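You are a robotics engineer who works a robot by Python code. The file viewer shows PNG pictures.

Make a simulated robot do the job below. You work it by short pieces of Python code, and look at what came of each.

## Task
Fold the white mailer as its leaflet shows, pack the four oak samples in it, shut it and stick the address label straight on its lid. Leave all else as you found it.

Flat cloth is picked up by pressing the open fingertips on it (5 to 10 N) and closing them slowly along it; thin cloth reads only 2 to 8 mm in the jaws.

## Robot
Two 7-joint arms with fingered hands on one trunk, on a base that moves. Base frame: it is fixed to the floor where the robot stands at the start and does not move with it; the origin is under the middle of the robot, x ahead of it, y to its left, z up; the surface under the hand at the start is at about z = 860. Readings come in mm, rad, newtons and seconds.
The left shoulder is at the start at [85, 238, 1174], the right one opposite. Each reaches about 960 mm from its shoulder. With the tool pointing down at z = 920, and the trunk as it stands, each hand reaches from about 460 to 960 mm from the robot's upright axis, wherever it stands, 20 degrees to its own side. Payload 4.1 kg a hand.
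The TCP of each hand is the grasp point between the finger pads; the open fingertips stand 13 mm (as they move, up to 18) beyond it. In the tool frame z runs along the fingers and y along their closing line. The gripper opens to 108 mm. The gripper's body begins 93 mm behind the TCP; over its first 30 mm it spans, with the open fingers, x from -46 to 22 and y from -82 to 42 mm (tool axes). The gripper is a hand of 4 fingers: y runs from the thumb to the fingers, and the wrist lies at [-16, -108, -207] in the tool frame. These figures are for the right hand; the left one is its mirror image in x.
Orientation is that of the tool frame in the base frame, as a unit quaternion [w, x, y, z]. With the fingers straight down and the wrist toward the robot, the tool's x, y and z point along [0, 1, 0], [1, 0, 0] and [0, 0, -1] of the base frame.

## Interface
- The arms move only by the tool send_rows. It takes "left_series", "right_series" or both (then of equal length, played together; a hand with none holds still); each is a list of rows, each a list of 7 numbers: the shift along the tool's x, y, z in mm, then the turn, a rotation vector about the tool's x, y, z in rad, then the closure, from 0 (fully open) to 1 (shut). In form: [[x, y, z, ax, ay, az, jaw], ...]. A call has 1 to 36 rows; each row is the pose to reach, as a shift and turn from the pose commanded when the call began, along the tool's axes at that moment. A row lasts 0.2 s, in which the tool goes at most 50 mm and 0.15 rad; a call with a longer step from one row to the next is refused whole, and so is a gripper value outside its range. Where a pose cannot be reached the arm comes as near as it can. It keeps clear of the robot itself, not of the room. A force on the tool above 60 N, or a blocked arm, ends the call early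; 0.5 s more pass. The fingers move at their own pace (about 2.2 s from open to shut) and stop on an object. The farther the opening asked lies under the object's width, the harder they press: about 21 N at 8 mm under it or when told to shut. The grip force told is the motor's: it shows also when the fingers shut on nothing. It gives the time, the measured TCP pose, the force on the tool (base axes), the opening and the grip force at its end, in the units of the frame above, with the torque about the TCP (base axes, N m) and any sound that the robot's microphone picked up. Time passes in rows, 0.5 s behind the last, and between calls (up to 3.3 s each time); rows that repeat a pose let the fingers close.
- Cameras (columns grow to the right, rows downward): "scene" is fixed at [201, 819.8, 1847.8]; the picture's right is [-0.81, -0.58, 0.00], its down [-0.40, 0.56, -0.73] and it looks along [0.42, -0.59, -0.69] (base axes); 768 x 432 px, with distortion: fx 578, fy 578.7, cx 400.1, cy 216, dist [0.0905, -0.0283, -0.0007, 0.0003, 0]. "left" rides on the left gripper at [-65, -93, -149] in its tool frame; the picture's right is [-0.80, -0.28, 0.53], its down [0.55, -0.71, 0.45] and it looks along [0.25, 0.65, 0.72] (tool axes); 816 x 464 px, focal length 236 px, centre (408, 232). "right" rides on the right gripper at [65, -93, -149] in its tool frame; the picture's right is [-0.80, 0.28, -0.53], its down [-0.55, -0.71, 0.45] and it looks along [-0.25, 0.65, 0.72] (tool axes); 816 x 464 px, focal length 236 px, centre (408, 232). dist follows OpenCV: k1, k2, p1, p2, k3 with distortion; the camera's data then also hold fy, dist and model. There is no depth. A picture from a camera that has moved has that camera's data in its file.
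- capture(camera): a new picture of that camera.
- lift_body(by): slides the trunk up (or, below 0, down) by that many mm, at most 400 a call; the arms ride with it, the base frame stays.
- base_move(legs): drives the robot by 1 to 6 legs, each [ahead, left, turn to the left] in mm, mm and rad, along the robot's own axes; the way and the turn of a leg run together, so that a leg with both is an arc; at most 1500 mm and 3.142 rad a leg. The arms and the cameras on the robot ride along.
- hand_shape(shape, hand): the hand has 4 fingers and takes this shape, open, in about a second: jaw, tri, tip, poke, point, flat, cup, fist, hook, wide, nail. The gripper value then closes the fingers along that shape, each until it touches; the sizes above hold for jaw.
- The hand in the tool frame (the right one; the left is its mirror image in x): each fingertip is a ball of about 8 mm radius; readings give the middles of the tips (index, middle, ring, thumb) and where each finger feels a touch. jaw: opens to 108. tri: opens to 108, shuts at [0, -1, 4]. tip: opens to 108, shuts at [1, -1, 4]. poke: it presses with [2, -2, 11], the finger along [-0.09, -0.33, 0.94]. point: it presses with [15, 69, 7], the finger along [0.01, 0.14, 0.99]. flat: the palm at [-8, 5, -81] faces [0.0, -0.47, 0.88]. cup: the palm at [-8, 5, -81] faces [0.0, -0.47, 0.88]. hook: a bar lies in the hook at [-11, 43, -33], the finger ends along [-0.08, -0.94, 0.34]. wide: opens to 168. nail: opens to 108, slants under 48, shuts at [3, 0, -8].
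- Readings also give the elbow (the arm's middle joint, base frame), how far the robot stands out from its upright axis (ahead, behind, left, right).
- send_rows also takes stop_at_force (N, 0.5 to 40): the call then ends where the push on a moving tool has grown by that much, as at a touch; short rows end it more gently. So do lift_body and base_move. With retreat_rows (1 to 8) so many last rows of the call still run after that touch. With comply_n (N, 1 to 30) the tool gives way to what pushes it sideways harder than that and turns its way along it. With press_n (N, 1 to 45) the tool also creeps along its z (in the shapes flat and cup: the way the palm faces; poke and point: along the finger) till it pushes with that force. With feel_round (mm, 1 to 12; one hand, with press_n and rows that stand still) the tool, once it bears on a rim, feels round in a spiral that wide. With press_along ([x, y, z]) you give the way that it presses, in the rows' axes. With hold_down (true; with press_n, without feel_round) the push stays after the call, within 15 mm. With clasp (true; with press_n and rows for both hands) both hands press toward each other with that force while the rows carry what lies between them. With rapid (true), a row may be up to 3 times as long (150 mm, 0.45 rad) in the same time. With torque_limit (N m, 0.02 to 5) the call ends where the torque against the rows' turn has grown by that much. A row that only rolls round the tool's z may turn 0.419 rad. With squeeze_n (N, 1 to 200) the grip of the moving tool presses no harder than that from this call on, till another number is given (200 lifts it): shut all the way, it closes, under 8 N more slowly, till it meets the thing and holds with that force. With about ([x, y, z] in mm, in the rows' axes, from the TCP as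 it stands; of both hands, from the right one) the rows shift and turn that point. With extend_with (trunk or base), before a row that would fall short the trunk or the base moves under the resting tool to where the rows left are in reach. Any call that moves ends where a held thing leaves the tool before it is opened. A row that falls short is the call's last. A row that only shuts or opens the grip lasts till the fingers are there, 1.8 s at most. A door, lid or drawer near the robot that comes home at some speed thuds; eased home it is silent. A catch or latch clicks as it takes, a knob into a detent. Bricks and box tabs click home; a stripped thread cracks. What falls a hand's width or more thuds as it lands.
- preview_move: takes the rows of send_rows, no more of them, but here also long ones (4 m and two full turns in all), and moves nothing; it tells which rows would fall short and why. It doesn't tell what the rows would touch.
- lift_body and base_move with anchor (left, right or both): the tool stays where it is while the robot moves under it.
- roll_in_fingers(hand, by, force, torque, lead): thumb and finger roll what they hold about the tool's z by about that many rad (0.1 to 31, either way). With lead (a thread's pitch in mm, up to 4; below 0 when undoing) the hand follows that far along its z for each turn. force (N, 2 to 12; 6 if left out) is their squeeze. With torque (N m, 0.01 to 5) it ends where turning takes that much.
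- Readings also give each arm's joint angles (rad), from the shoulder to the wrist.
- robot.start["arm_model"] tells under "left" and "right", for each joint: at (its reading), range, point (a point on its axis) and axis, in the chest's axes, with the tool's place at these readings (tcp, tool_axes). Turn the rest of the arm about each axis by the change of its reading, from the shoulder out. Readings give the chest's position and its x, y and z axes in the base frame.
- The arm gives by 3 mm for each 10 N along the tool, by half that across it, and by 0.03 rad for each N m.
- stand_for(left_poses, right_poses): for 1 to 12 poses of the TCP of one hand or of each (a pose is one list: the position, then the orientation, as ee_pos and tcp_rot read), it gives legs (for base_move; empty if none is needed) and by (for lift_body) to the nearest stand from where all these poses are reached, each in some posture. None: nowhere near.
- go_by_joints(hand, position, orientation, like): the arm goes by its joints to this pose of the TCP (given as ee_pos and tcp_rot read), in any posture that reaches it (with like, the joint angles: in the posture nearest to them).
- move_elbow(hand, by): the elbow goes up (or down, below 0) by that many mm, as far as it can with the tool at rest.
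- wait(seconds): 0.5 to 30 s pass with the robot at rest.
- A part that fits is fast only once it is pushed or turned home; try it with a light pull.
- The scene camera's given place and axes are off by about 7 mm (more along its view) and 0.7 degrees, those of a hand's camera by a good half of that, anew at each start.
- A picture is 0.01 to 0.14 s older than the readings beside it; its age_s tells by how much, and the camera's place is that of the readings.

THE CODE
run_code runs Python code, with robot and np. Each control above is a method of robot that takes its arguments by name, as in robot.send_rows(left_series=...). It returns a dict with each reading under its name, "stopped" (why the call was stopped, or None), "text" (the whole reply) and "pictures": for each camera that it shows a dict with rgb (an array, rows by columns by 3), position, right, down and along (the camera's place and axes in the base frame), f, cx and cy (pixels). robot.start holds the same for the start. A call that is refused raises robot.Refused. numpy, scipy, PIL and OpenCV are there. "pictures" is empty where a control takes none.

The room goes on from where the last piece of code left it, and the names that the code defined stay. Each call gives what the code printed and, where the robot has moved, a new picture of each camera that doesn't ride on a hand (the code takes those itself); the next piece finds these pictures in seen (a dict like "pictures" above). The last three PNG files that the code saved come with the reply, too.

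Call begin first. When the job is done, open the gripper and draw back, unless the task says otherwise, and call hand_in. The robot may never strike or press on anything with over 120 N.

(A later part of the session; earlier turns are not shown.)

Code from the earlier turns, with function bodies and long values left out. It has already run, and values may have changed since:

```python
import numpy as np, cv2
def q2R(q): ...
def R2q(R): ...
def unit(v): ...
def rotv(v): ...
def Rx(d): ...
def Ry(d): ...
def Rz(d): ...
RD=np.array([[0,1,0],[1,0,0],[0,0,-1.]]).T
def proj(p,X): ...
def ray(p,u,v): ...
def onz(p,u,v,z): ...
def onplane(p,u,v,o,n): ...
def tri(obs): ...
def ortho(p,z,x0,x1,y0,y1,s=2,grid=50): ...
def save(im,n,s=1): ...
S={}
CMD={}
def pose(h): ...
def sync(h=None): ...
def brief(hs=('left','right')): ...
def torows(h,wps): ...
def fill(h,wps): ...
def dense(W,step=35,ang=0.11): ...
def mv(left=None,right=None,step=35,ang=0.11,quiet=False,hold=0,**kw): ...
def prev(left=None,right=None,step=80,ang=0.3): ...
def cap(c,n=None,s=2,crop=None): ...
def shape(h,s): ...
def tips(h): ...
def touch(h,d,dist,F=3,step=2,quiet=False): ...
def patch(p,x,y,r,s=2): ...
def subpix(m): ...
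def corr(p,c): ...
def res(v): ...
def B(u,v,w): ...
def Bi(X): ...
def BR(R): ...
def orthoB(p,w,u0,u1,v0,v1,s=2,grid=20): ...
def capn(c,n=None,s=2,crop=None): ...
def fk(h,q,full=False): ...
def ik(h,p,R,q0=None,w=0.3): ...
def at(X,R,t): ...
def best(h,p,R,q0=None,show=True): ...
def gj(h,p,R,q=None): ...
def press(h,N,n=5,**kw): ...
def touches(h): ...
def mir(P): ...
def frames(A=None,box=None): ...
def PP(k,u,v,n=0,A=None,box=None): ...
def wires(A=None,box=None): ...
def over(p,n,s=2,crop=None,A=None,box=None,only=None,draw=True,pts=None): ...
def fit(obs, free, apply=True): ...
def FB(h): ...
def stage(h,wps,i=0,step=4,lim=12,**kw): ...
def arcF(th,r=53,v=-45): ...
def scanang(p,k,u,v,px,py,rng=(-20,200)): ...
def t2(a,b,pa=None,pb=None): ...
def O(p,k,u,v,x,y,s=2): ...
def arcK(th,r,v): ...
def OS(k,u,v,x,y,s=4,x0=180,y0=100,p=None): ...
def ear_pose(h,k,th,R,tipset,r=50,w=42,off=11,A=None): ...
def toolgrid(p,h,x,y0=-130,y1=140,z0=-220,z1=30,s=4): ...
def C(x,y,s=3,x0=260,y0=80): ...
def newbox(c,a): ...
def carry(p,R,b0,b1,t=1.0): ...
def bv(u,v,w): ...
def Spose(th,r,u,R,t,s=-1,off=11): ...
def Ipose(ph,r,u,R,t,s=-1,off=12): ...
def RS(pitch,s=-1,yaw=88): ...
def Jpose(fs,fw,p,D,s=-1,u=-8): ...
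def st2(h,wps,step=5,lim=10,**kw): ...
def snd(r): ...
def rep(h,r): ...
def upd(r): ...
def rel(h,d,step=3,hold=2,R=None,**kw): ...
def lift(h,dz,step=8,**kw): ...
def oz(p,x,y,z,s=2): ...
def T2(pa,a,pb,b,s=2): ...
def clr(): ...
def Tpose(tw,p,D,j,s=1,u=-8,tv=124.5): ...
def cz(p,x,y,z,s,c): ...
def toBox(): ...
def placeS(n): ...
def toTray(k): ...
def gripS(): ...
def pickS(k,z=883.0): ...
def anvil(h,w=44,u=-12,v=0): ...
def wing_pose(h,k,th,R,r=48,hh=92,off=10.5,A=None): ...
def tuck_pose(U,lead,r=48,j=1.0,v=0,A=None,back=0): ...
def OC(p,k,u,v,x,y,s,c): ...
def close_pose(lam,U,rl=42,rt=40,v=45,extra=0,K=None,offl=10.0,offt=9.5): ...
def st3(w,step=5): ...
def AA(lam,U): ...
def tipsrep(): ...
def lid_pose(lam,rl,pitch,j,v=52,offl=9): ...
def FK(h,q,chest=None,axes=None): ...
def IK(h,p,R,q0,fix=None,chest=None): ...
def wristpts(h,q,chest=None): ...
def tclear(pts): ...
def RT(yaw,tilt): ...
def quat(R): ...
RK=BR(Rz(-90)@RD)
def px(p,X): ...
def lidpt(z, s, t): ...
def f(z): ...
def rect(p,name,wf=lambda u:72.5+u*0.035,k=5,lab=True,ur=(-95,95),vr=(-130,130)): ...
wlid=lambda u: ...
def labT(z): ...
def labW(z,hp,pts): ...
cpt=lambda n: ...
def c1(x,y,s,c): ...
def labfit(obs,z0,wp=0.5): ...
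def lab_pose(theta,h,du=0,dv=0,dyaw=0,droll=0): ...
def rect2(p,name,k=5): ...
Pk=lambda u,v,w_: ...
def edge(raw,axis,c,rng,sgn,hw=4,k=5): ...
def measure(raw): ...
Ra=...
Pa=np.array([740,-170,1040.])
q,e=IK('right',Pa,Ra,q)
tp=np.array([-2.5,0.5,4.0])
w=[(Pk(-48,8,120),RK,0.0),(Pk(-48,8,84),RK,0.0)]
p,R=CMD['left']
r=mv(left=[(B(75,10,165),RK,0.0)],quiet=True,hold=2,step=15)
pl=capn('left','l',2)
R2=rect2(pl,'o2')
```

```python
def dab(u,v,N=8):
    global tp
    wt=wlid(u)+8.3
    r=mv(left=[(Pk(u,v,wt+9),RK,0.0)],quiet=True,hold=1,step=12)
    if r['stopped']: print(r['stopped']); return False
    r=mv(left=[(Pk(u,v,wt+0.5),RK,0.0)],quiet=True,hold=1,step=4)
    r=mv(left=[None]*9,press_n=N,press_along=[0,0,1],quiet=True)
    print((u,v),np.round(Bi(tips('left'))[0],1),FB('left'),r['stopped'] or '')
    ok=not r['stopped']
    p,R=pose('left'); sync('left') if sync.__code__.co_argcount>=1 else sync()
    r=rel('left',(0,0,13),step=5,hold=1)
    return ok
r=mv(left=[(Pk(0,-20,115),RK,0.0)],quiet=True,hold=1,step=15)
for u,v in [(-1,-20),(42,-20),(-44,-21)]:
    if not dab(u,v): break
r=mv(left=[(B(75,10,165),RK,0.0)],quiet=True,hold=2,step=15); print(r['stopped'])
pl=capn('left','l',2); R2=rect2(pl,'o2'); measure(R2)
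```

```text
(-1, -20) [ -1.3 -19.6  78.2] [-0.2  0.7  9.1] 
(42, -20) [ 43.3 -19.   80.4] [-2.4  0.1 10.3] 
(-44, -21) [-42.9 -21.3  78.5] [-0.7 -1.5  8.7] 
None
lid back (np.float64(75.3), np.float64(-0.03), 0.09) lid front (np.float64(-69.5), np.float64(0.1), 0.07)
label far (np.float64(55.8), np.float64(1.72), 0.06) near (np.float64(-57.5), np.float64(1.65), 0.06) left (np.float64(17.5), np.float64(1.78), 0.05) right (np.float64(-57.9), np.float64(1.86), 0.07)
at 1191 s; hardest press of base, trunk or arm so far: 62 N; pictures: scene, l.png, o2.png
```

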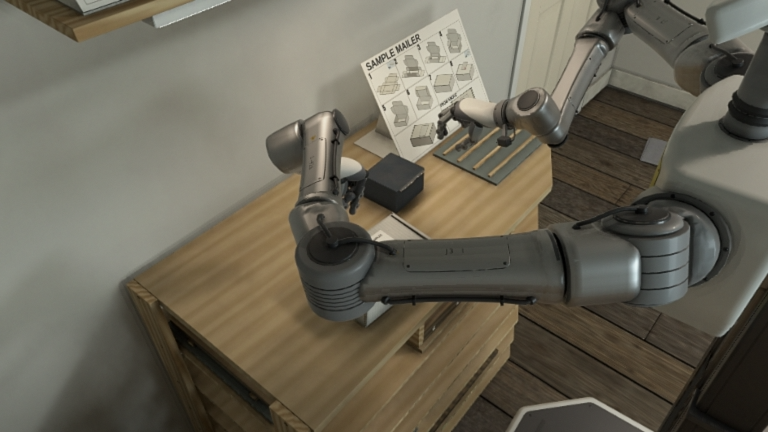

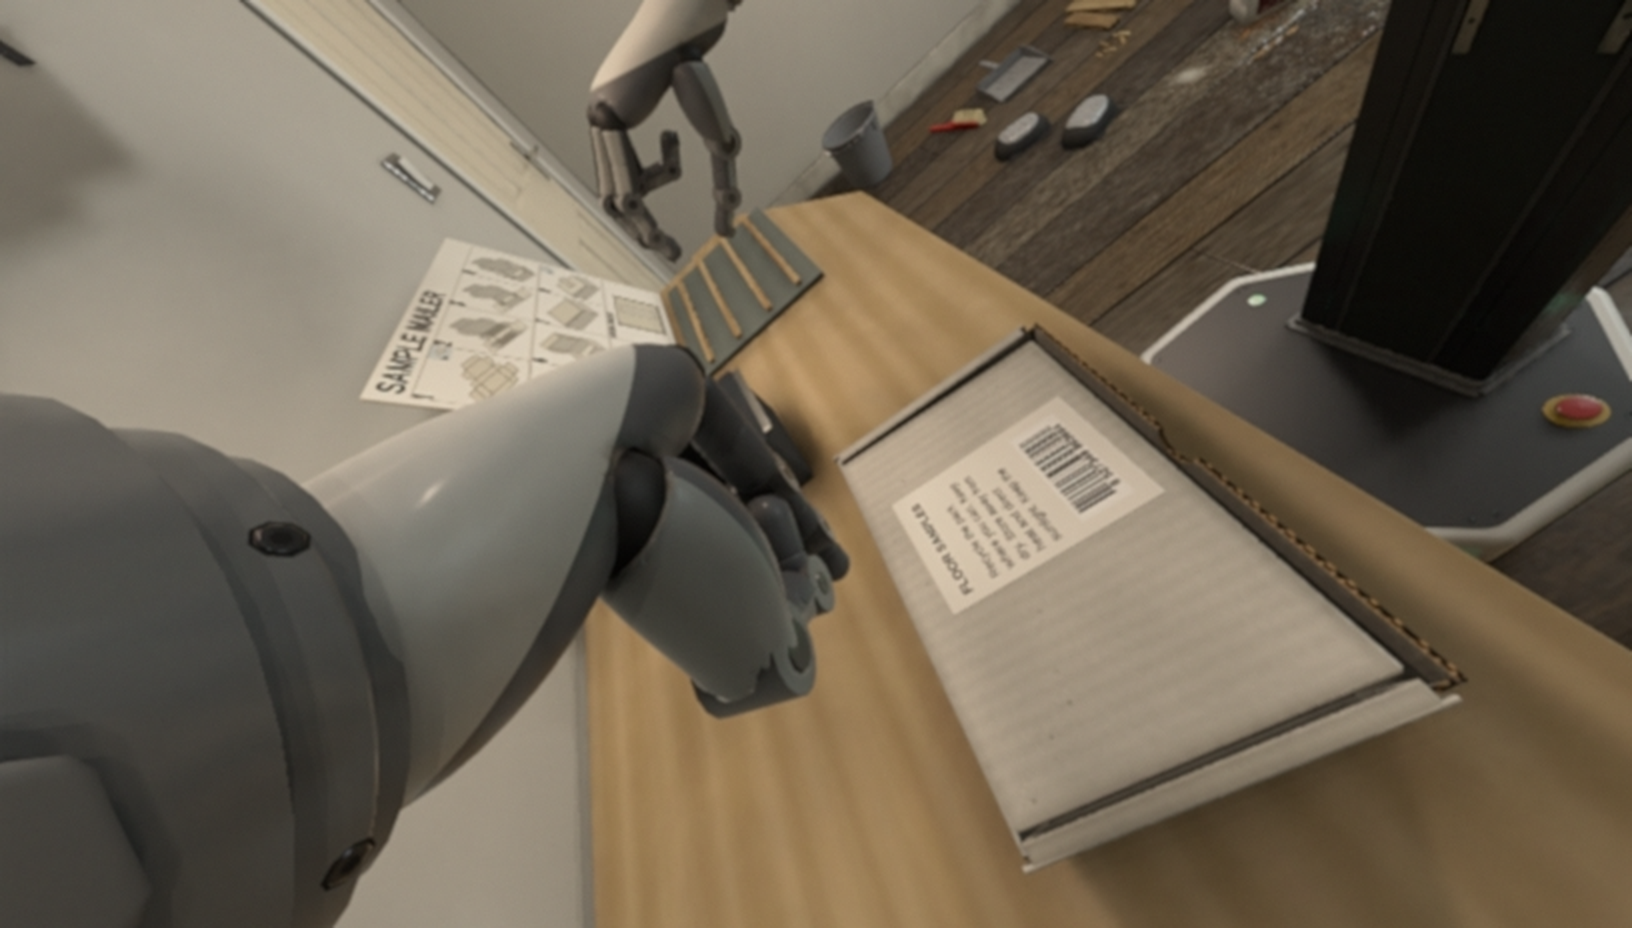

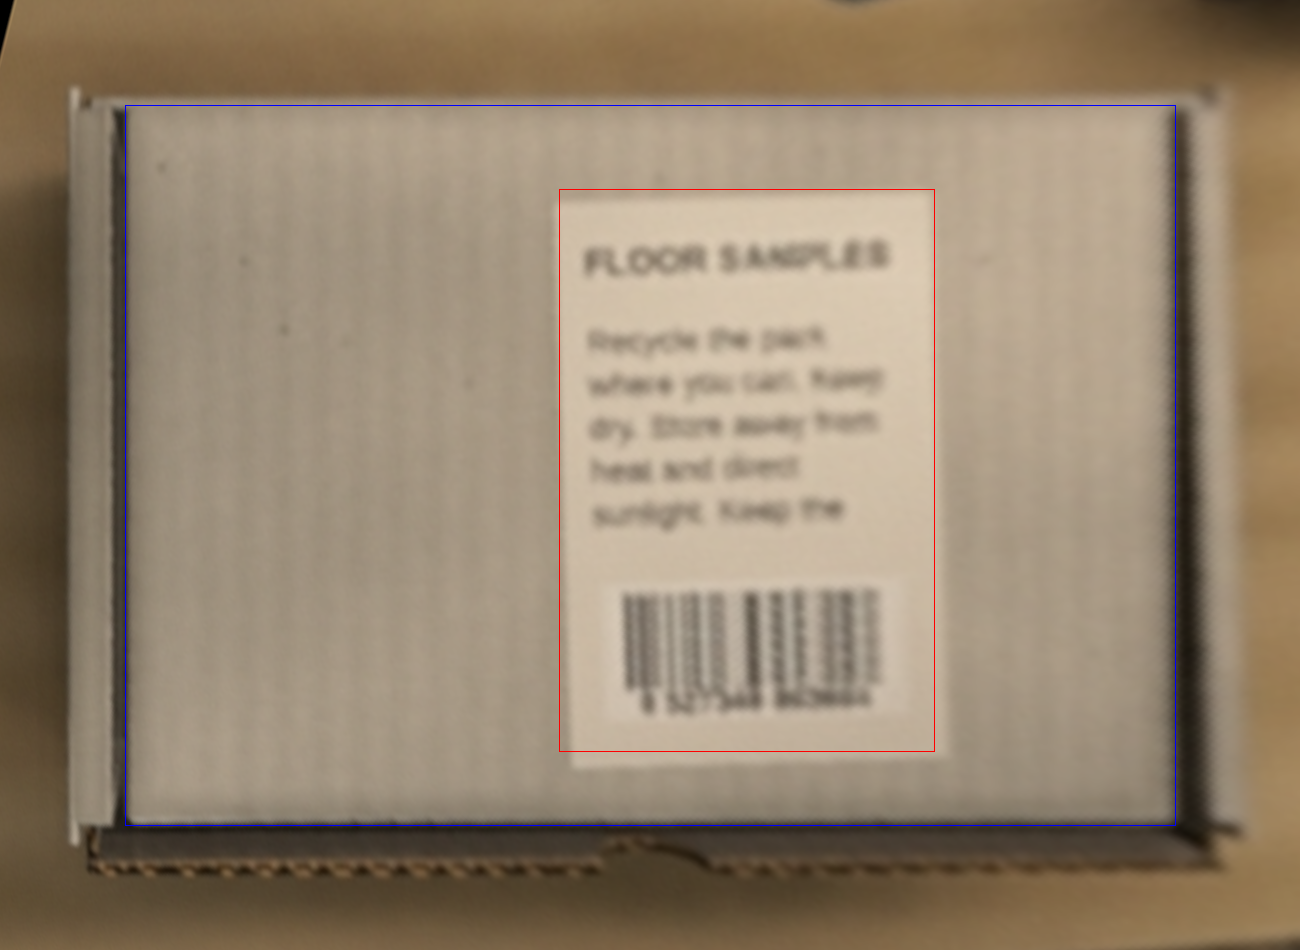

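```python
r=mv(left=[(Pk(40,8,115),RK,0.0)],quiet=True,hold=1,step=15)
for u,v in [(44,6),(15,6),(-15,5),(-45,4),(-45,-48),(-15,-47),(15,-46),(44,-46)]:
    if not dab(u,v,7): break
# drag test
r=mv(left=[(Pk(0,-20,95),RK,0.0),(Pk(0,-20,81),RK,0.0)],quiet=True,hold=1,step=6)
r=mv(left=[None]*10,press_n=3,press_along=[0,0,1],quiet=True); print(np.round(Bi(tips('left'))[0],1),FB('left'),touches('left'))
p,R=CMD['left']
r=mv(left=[(p+bv(6,0,0),R)],step=1,hold=2,quiet=True,press_n=3,press_along=[0,0,1]); print(r['stopped'],np.round(Bi(tips('left'))[0],1),FB('left'),touches('left'))
sync('left') if sync.__code__.co_argcount>=1 else sync()
r=rel('left',(0,0,15),step=3,hold=1)
r=mv(left=[(B(75,10,165),RK,0.0)],quiet=True,hold=2,step=15); print(r['stopped'])
pl=capn('left','l',2); R2=rect2(pl,'o2'); measure(R2)
```

```text
(44, 6) [44.2  6.  81.1] [-2.   0.3  6.6] 
(15, 6) [12.9  6.4 81.7] [-2.5  2.   7.2] 
(-15, 5) [-15.4   5.1  80.8] [-0.7  0.5  8.1] 
(-45, 4) [-44.    4.7  80. ] [-2.6 -0.   8.9] 
(-45, -48) [-45.9 -47.6  80.1] [-0.5  0.1  5.2] 
(-15, -47) [-14.8 -49.5  79.2] [ 0.1 -1.3  6.6] 
(15, -46) [ 15.7 -44.8  80.3] [-0.3  0.2  7.9] 
(44, -46) [ 45.5 -46.4  81.6] [-1.3  0.1  6.6] 
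[  1.8 -19.9  81. ] [0.4 1.4 4.1] [[-0.9, -24.2, 70.9], None, None, None]
None [  6.2 -23.6  80.9] [-0.8 -0.5  3.5] [[4.4, -25.4, 72.4], None, None, None]
None
lid back (np.float64(75.6), np.float64(-0.02), 0.03) lid front (np.float64(-70.5), np.float64(0.07), 0.05)
label far (np.float64(55.8), np.float64(1.6), 0.05) near (np.float64(-58.6), np.float64(1.62), 0.07) left (np.float64(16.4), np.float64(1.62), 0.05) right (np.float64(-59.8), np.float64(1.66), 0.06)
at 1247 s; hardest press of base, trunk or arm so far: 62 N; pictures: scene, l.png, o2.png
```

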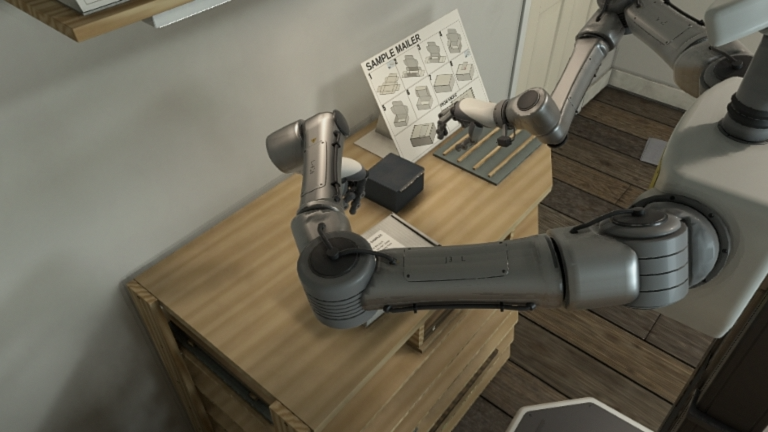

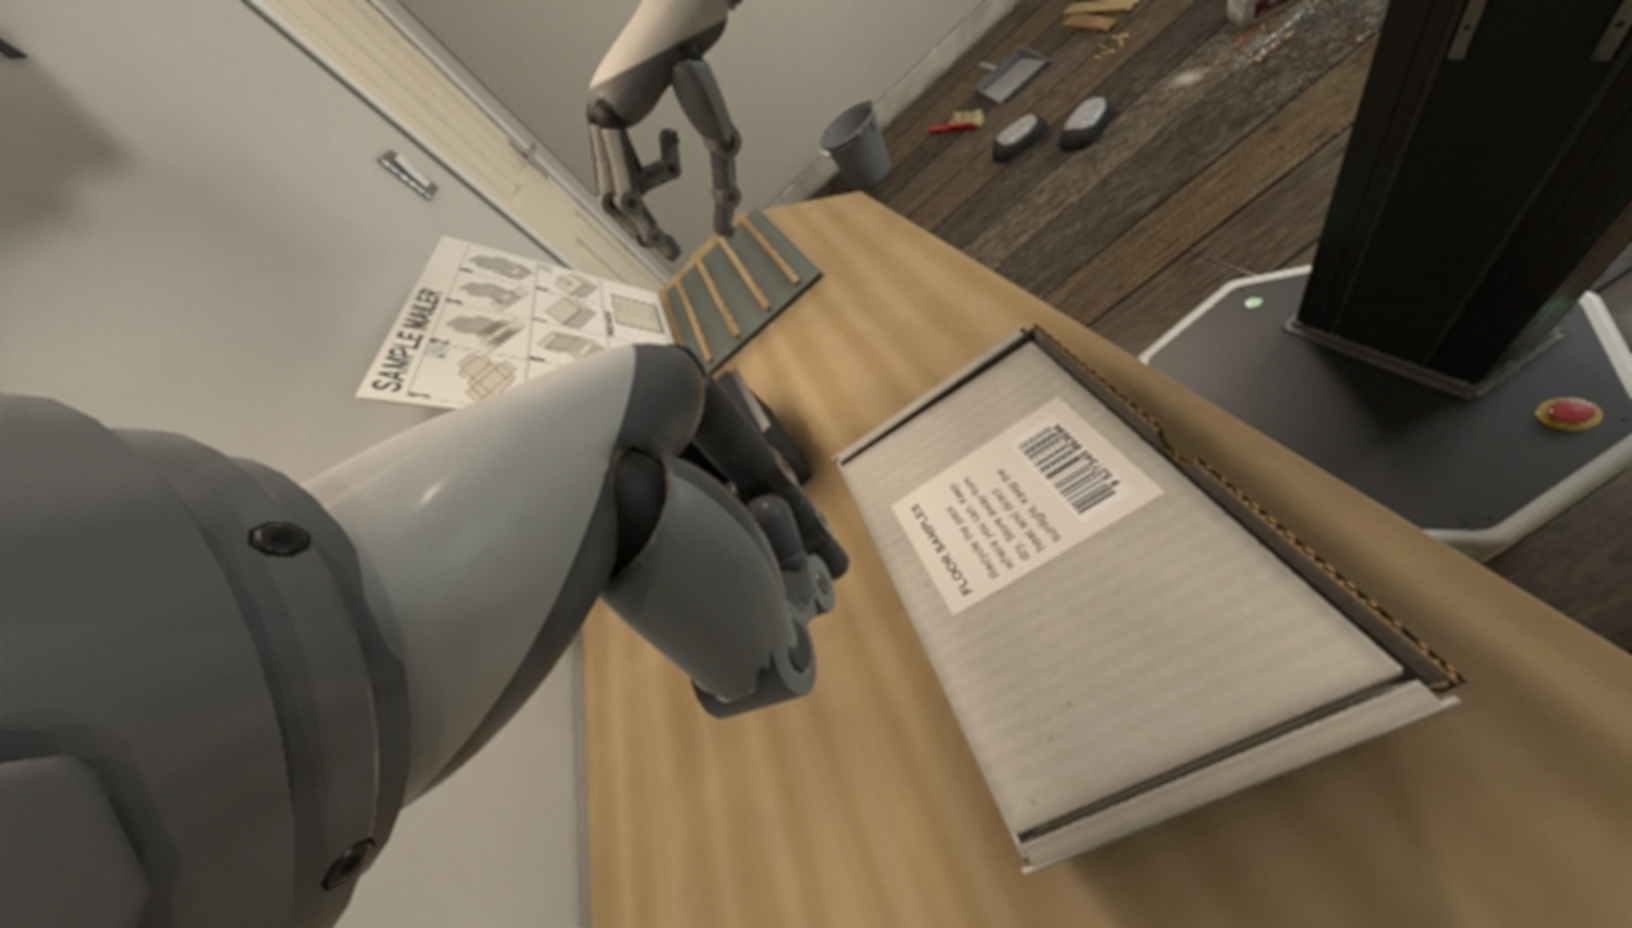

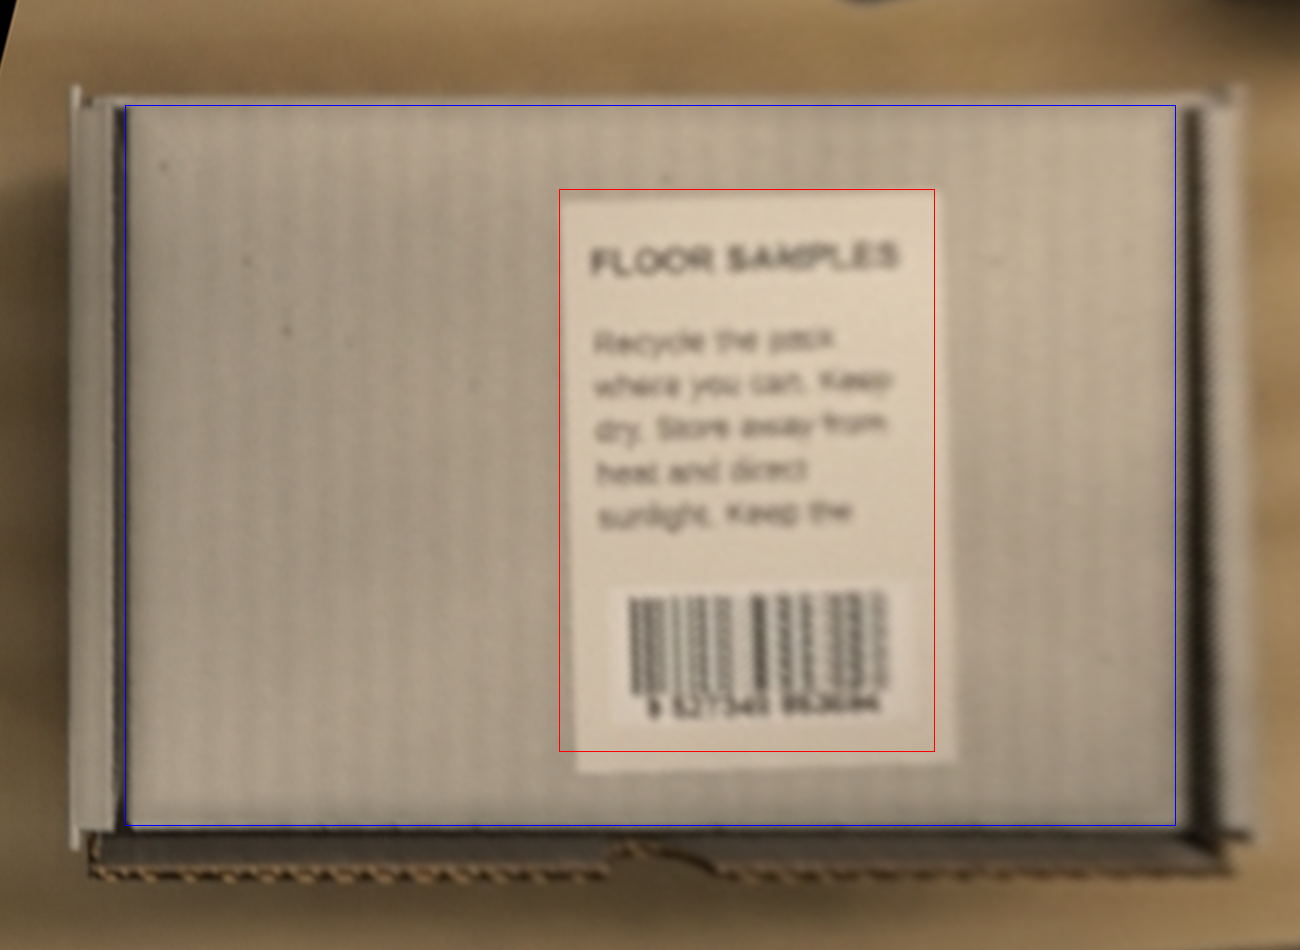

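```python
r=mv(left=[(Pk(-40,2,115),RK,0.0)],quiet=True,hold=1,step=15)
r=mv(left=[(Pk(-40,2,80.5),RK,0.0)],quiet=True,hold=1,step=5)
r=mv(left=[None]*10,press_n=4,press_along=[0,0,1],quiet=True); print(np.round(Bi(tips('left'))[0],1),FB('left'),touches('left'))
for i in range(4):
    p,R=CMD['left']
    r=mv(left=[(p+bv(3,0,0),R)],step=1,hold=3,quiet=True,press_n=4,press_along=[0,0,1]); print(r['stopped'],np.round(Bi(tips('left'))[0],1),FB('left'),touches('left'))
    pl=capn('left','l',2); R2=rect2(pl,'o3'); print('   lid front',edge(R2,'u',-68,(20,95),-1,hw=7),'label near',edge(R2,'u',-55,(-50,-20),-1,hw=6))
sync('left') if sync.__code__.co_argcount>=1 else sync()
r=rel('left',(0,0,15),step=3,hold=1)
r=mv(left=[(B(75,10,165),RK,0.0)],quiet=True,hold=2,step=15); print(r['stopped'])
pl=capn('left','l',2); R2=rect2(pl,'o2'); measure(R2)
```

```text
[-40.3   4.   78.5] [ 0.1 -1.1  1.6] [[-43.4, 2.9, 70.3], None, None, None]
None [-37.9   3.8  79. ] [-1.   2.5  6.5] [[-40.7, 0.2, 71.9], None, None, None]
   lid front (np.float64(-71.1), np.float64(0.14), 0.06) label near (np.float64(-58.2), np.float64(1.77), 0.1)
None [-33.9  -1.1  79.4] [-0.8 -0.   2.5] [[-36.1, -5.6, 71.1], None, None, None]
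   lid front (np.float64(-71.1), np.float64(0.26), 0.04) label near (np.float64(-58.2), np.float64(1.93), 0.14)
None [-33.    3.5  80.8] [-0.8  0.9  6.6] [[-35.9, -0.1, 71.7], None, None, None]
   lid front (np.float64(-72.2), np.float64(0.01), 0.04) label near (np.float64(-59.7), np.float64(1.54), 0.05)
None [-27.1   0.8  79. ] [1.3 1.  2.1] [[-30.5, -3.0, 70.5], None, None, None]
   lid front (np.float64(-72.1), np.float64(0.16), 0.05) label near (np.float64(-59.3), np.float64(1.85), 0.04)
None
lid back (np.float64(74.8), np.float64(0.08), 0.07) lid front (np.float64(-70.6), np.float64(0.28), 0.06)
label far (np.float64(55.2), np.float64(1.73), 0.06) near (np.float64(-58.6), np.float64(1.79), 0.06) left (np.float64(17.4), np.float64(1.83), 0.05) right (np.float64(-58.2), np.float64(1.89), 0.06)
at 1265 s; hardest press of base, trunk or arm so far: 62 N; pictures: scene, o3.png, l.png, o2.png
```

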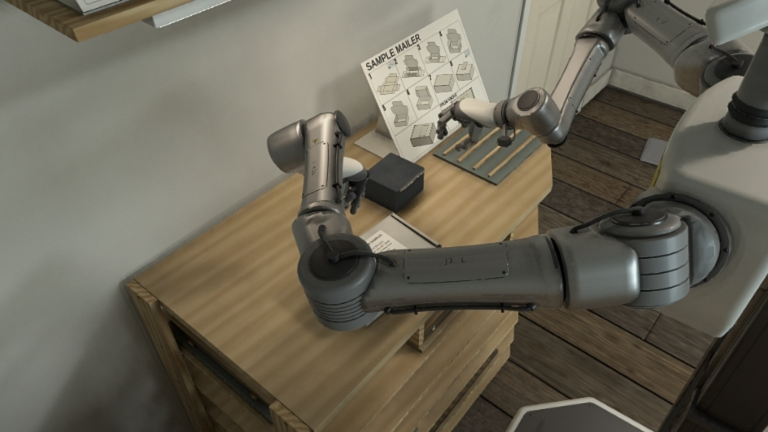

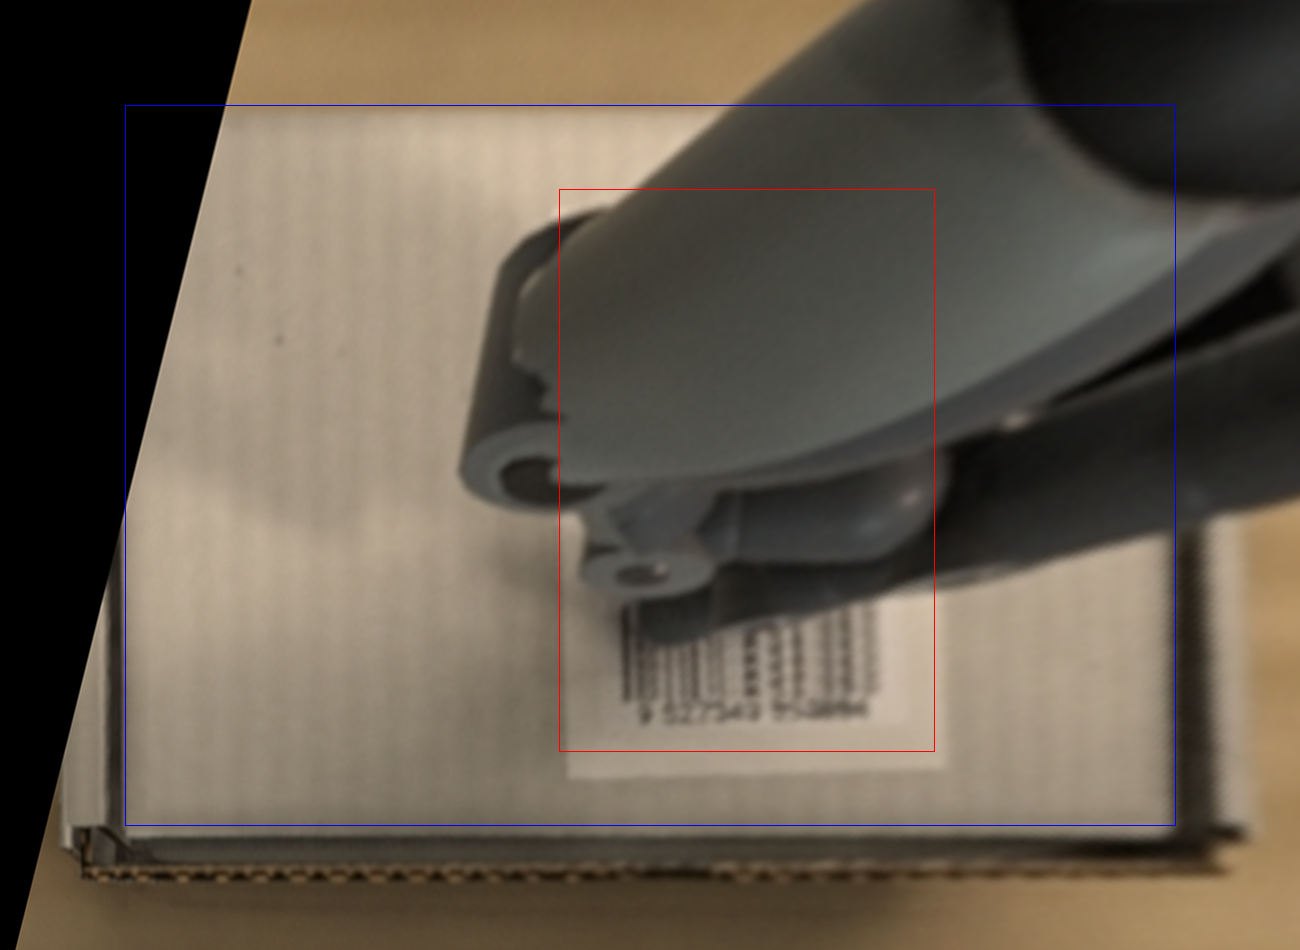

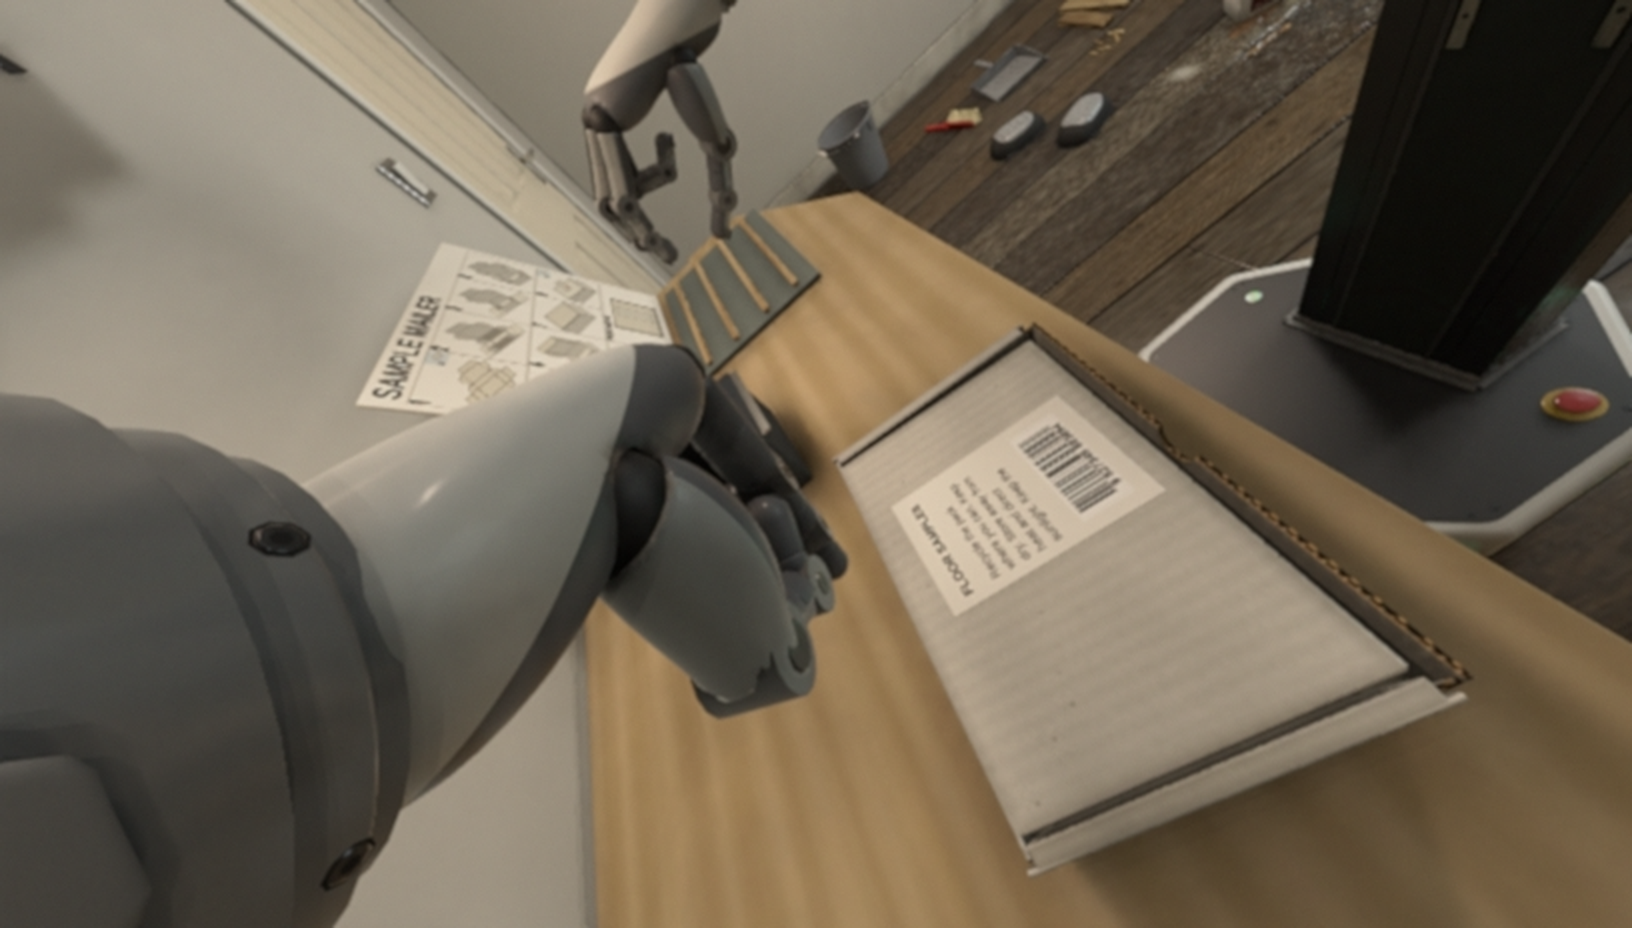

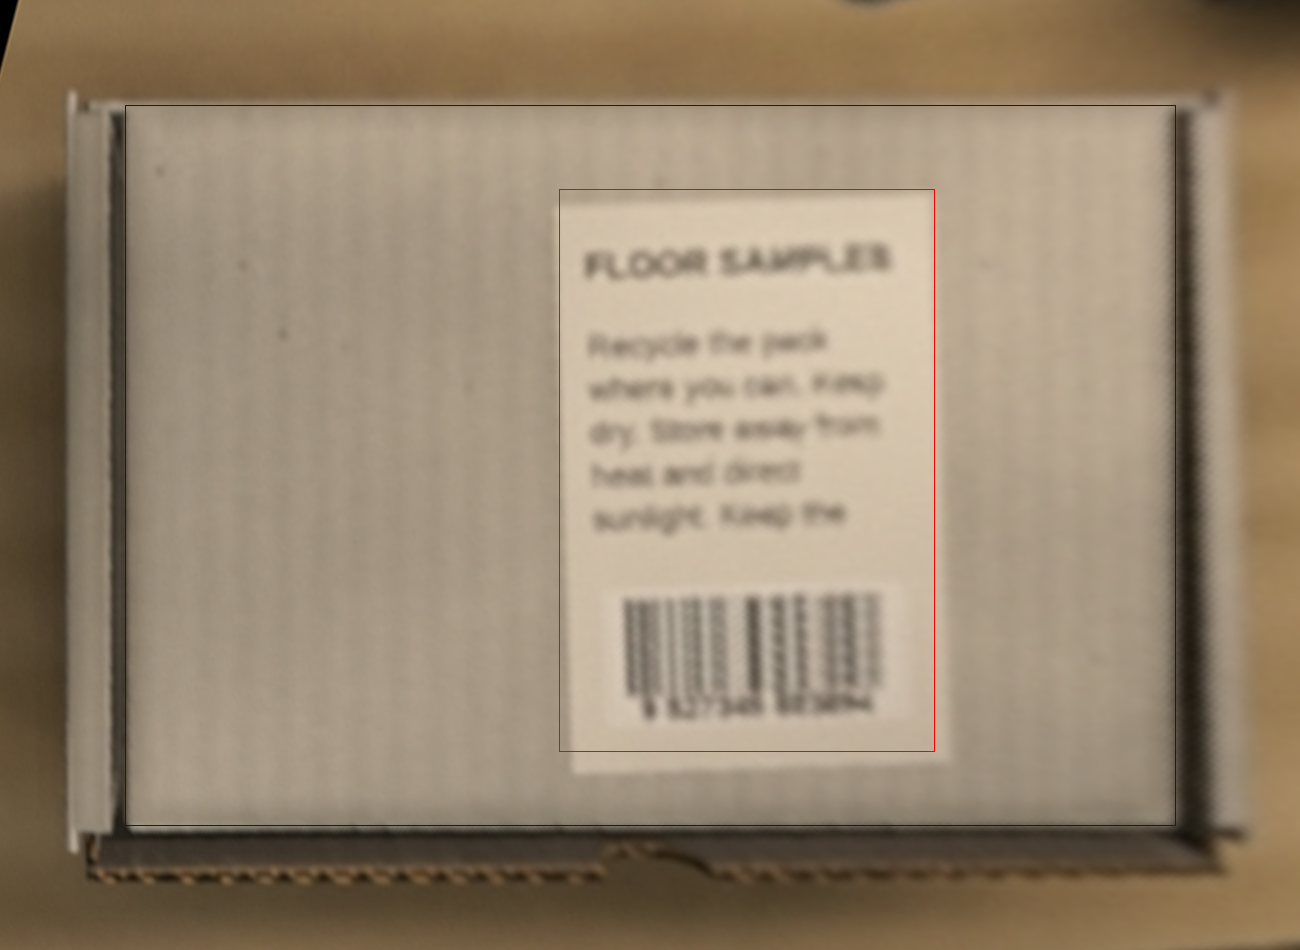

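```python
RK2=BR(Rz(-90)@Ry(-40)@RD)
Pk2=lambda u,v,w_:B(u,v,w_)-RK2@tp
w=[(Pk2(0,-20,150),RK2,0.0),(Pk2(0,-20,95),RK2,0.0)]
q,e=IK('left',w[1][0],RK2,np.array(S['left_joint angles'])); W,P,A=wristpts('left',q); print(np.round(q,2),e,np.round(P[3]),tclear(W))
r=prev(left=w)
if 'every row' in r['text']:
    r=mv(left=w[:1],quiet=True,hold=1,step=15); print(r['stopped'],S['left_elbow'],S['left_joint angles'])
    W,P,A=wristpts('left',S['left_joint angles']); print('clear',tclear(W))
    if S['left_elbow'][2]>1120:
        r=mv(left=w[1:],quiet=True,hold=2,step=8,stop_at_force=4); print(r['stopped'],S['left_elbow'],np.round(Bi(tips('left')),1))
        pl=capn('left','l',2)
```

```text
[ 0.67  0.83 -0.65  1.48  2.35 -1.2  -1.43] 1.1992962911733556e-06 [ 456.  477. 1111.] 126.12652186205707
every row is in reach
left fingertips at the last pose, as now bent (base frame): [[711.0, 127.0, 956.0], [729.0, 164.0, 995.0], [747.0, 170.0, 999.0], [713.0, 162.0, 990.0]]
None [459.0, 499.2, 1147.6] [0.735, 0.925, -0.679, 1.6, 2.428, -1.133, -1.353]
clear 182.79457243181037
None [454.1, 485.6, 1120.2] [[  1.5 -20.7  95.2]
 [ 13.1  18.5 134.2]
 [ 30.7  27.8 138.1]
 [ -2.2  14.2 129.4]]
at 1270 s; hardest press of base, trunk or arm so far: 62 N; pictures: scene, l.png
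```

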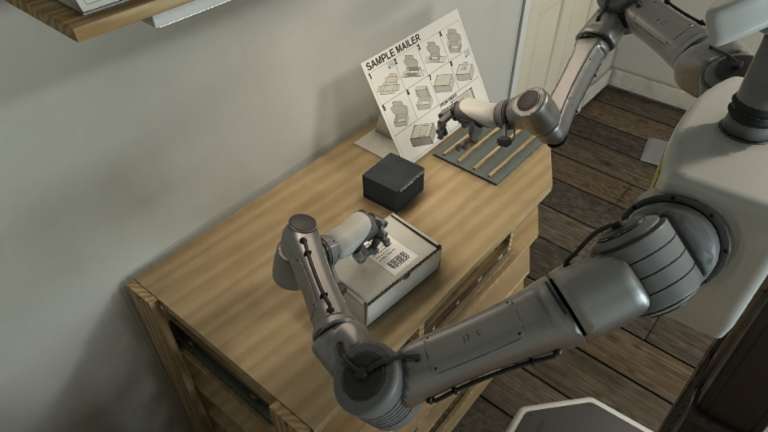

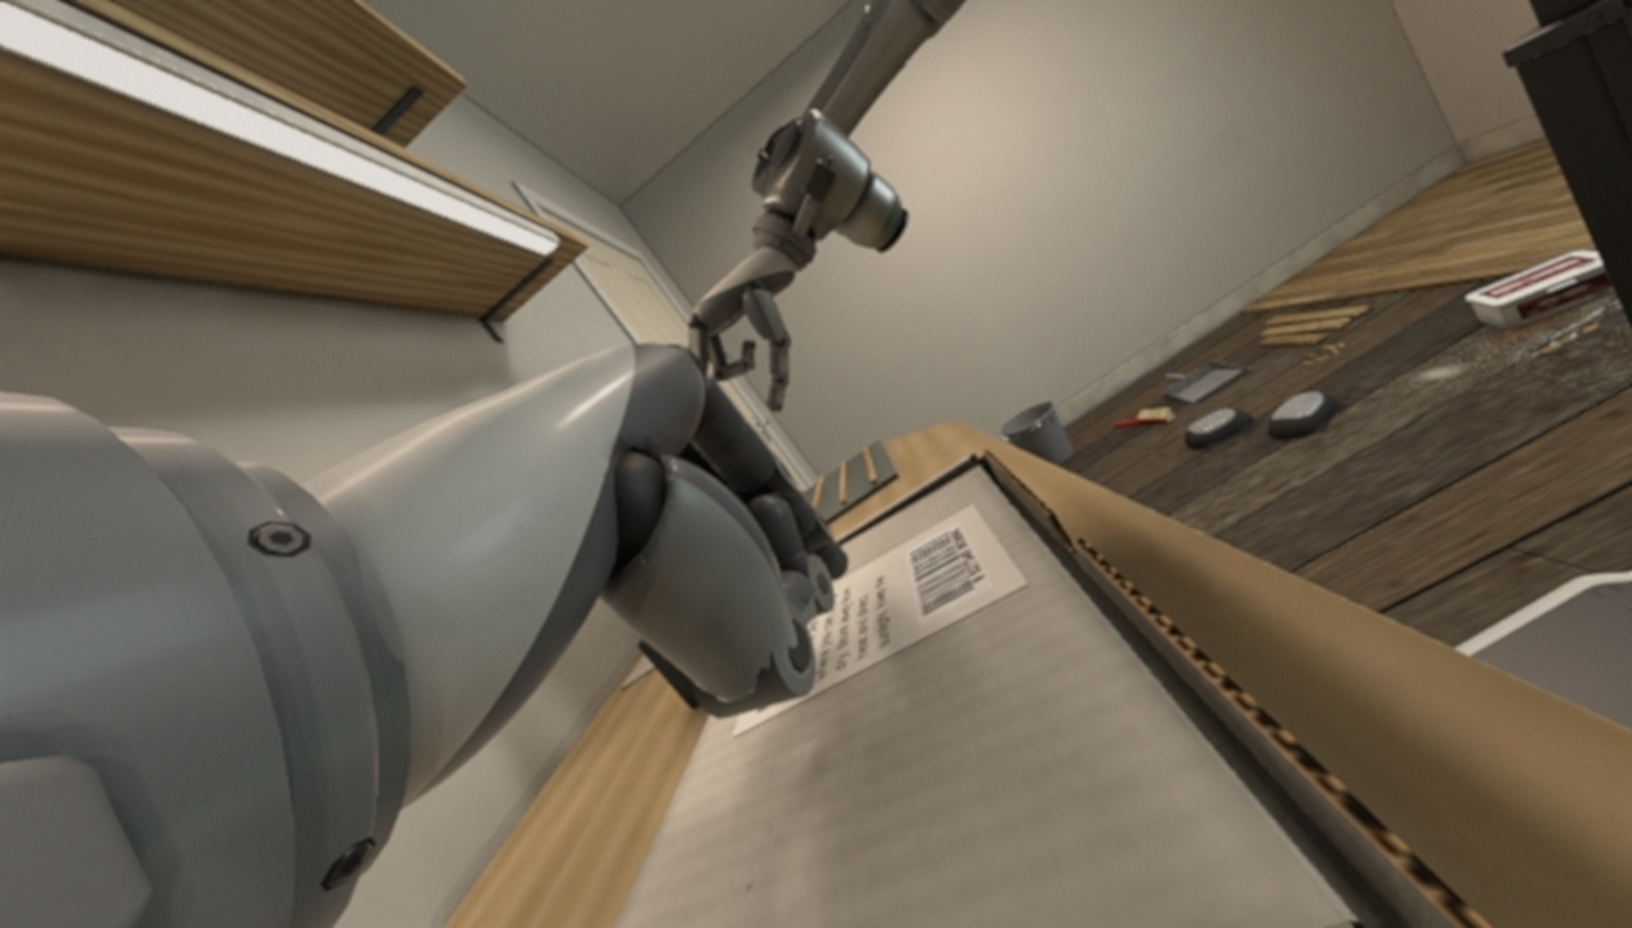

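```python
down=[float(x) for x in RK2.T@np.array([0,0,-1.])]
r=mv(left=[(Pk2(0,-20,81),RK2,0.0)],quiet=True,hold=1,step=3); print(r['stopped'],np.round(Bi(tips('left'))[0],1),FB('left'),touches('left'))
r=mv(left=[None]*10,press_n=4,press_along=down,quiet=True); print(np.round(Bi(tips('left'))[0],1),FB('left'),touches('left'),S['left_elbow'])
for i in range(3):
    p,R=CMD['left']
    r=mv(left=[(p+bv(3,0,0),R)],step=1,hold=3,quiet=True,press_n=4,press_along=down); print(r['stopped'],np.round(Bi(tips('left'))[0],1),FB('left'),touches('left'))
sync('left') if sync.__code__.co_argcount>=1 else sync()
r=rel('left',(0,0,20),step=4,hold=1)
r=mv(left=[(Pk2(0,-20,160),RK2,0.0),(B(75,10,165),RK,0.0)],quiet=True,hold=2,step=15); print(r['stopped'],S['left_elbow'])
pl=capn('left','l',2); R2=rect2(pl,'o2')
```

```text
None [ -0.2 -21.5  80.5] [ 0.2 -0.3  1. ] None
[ -0.2 -21.6  76.9] [0.3 0.1 4.2] [[0.2, -20.9, 72.1], None, None, None] [460.1, 477.5, 1108.1]
None [  1.5 -19.   79. ] [-1.1  0.5  4.5] [[1.6, -19.1, 72.3], None, None, None]
None [  7.1 -19.9  76.6] [-1.9 -0.   5.3] [[7.6, -20.0, 71.5], None, None, None]
None [  8.7 -19.3  77.3] [-2.4  0.7  5.1] [[8.8, -18.9, 71.6], None, None, None]
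None [540.4, 449.5, 1250.6]
at 1284 s; hardest press of base, trunk or arm so far: 62 N; pictures: scene, l.png, o2.png
```

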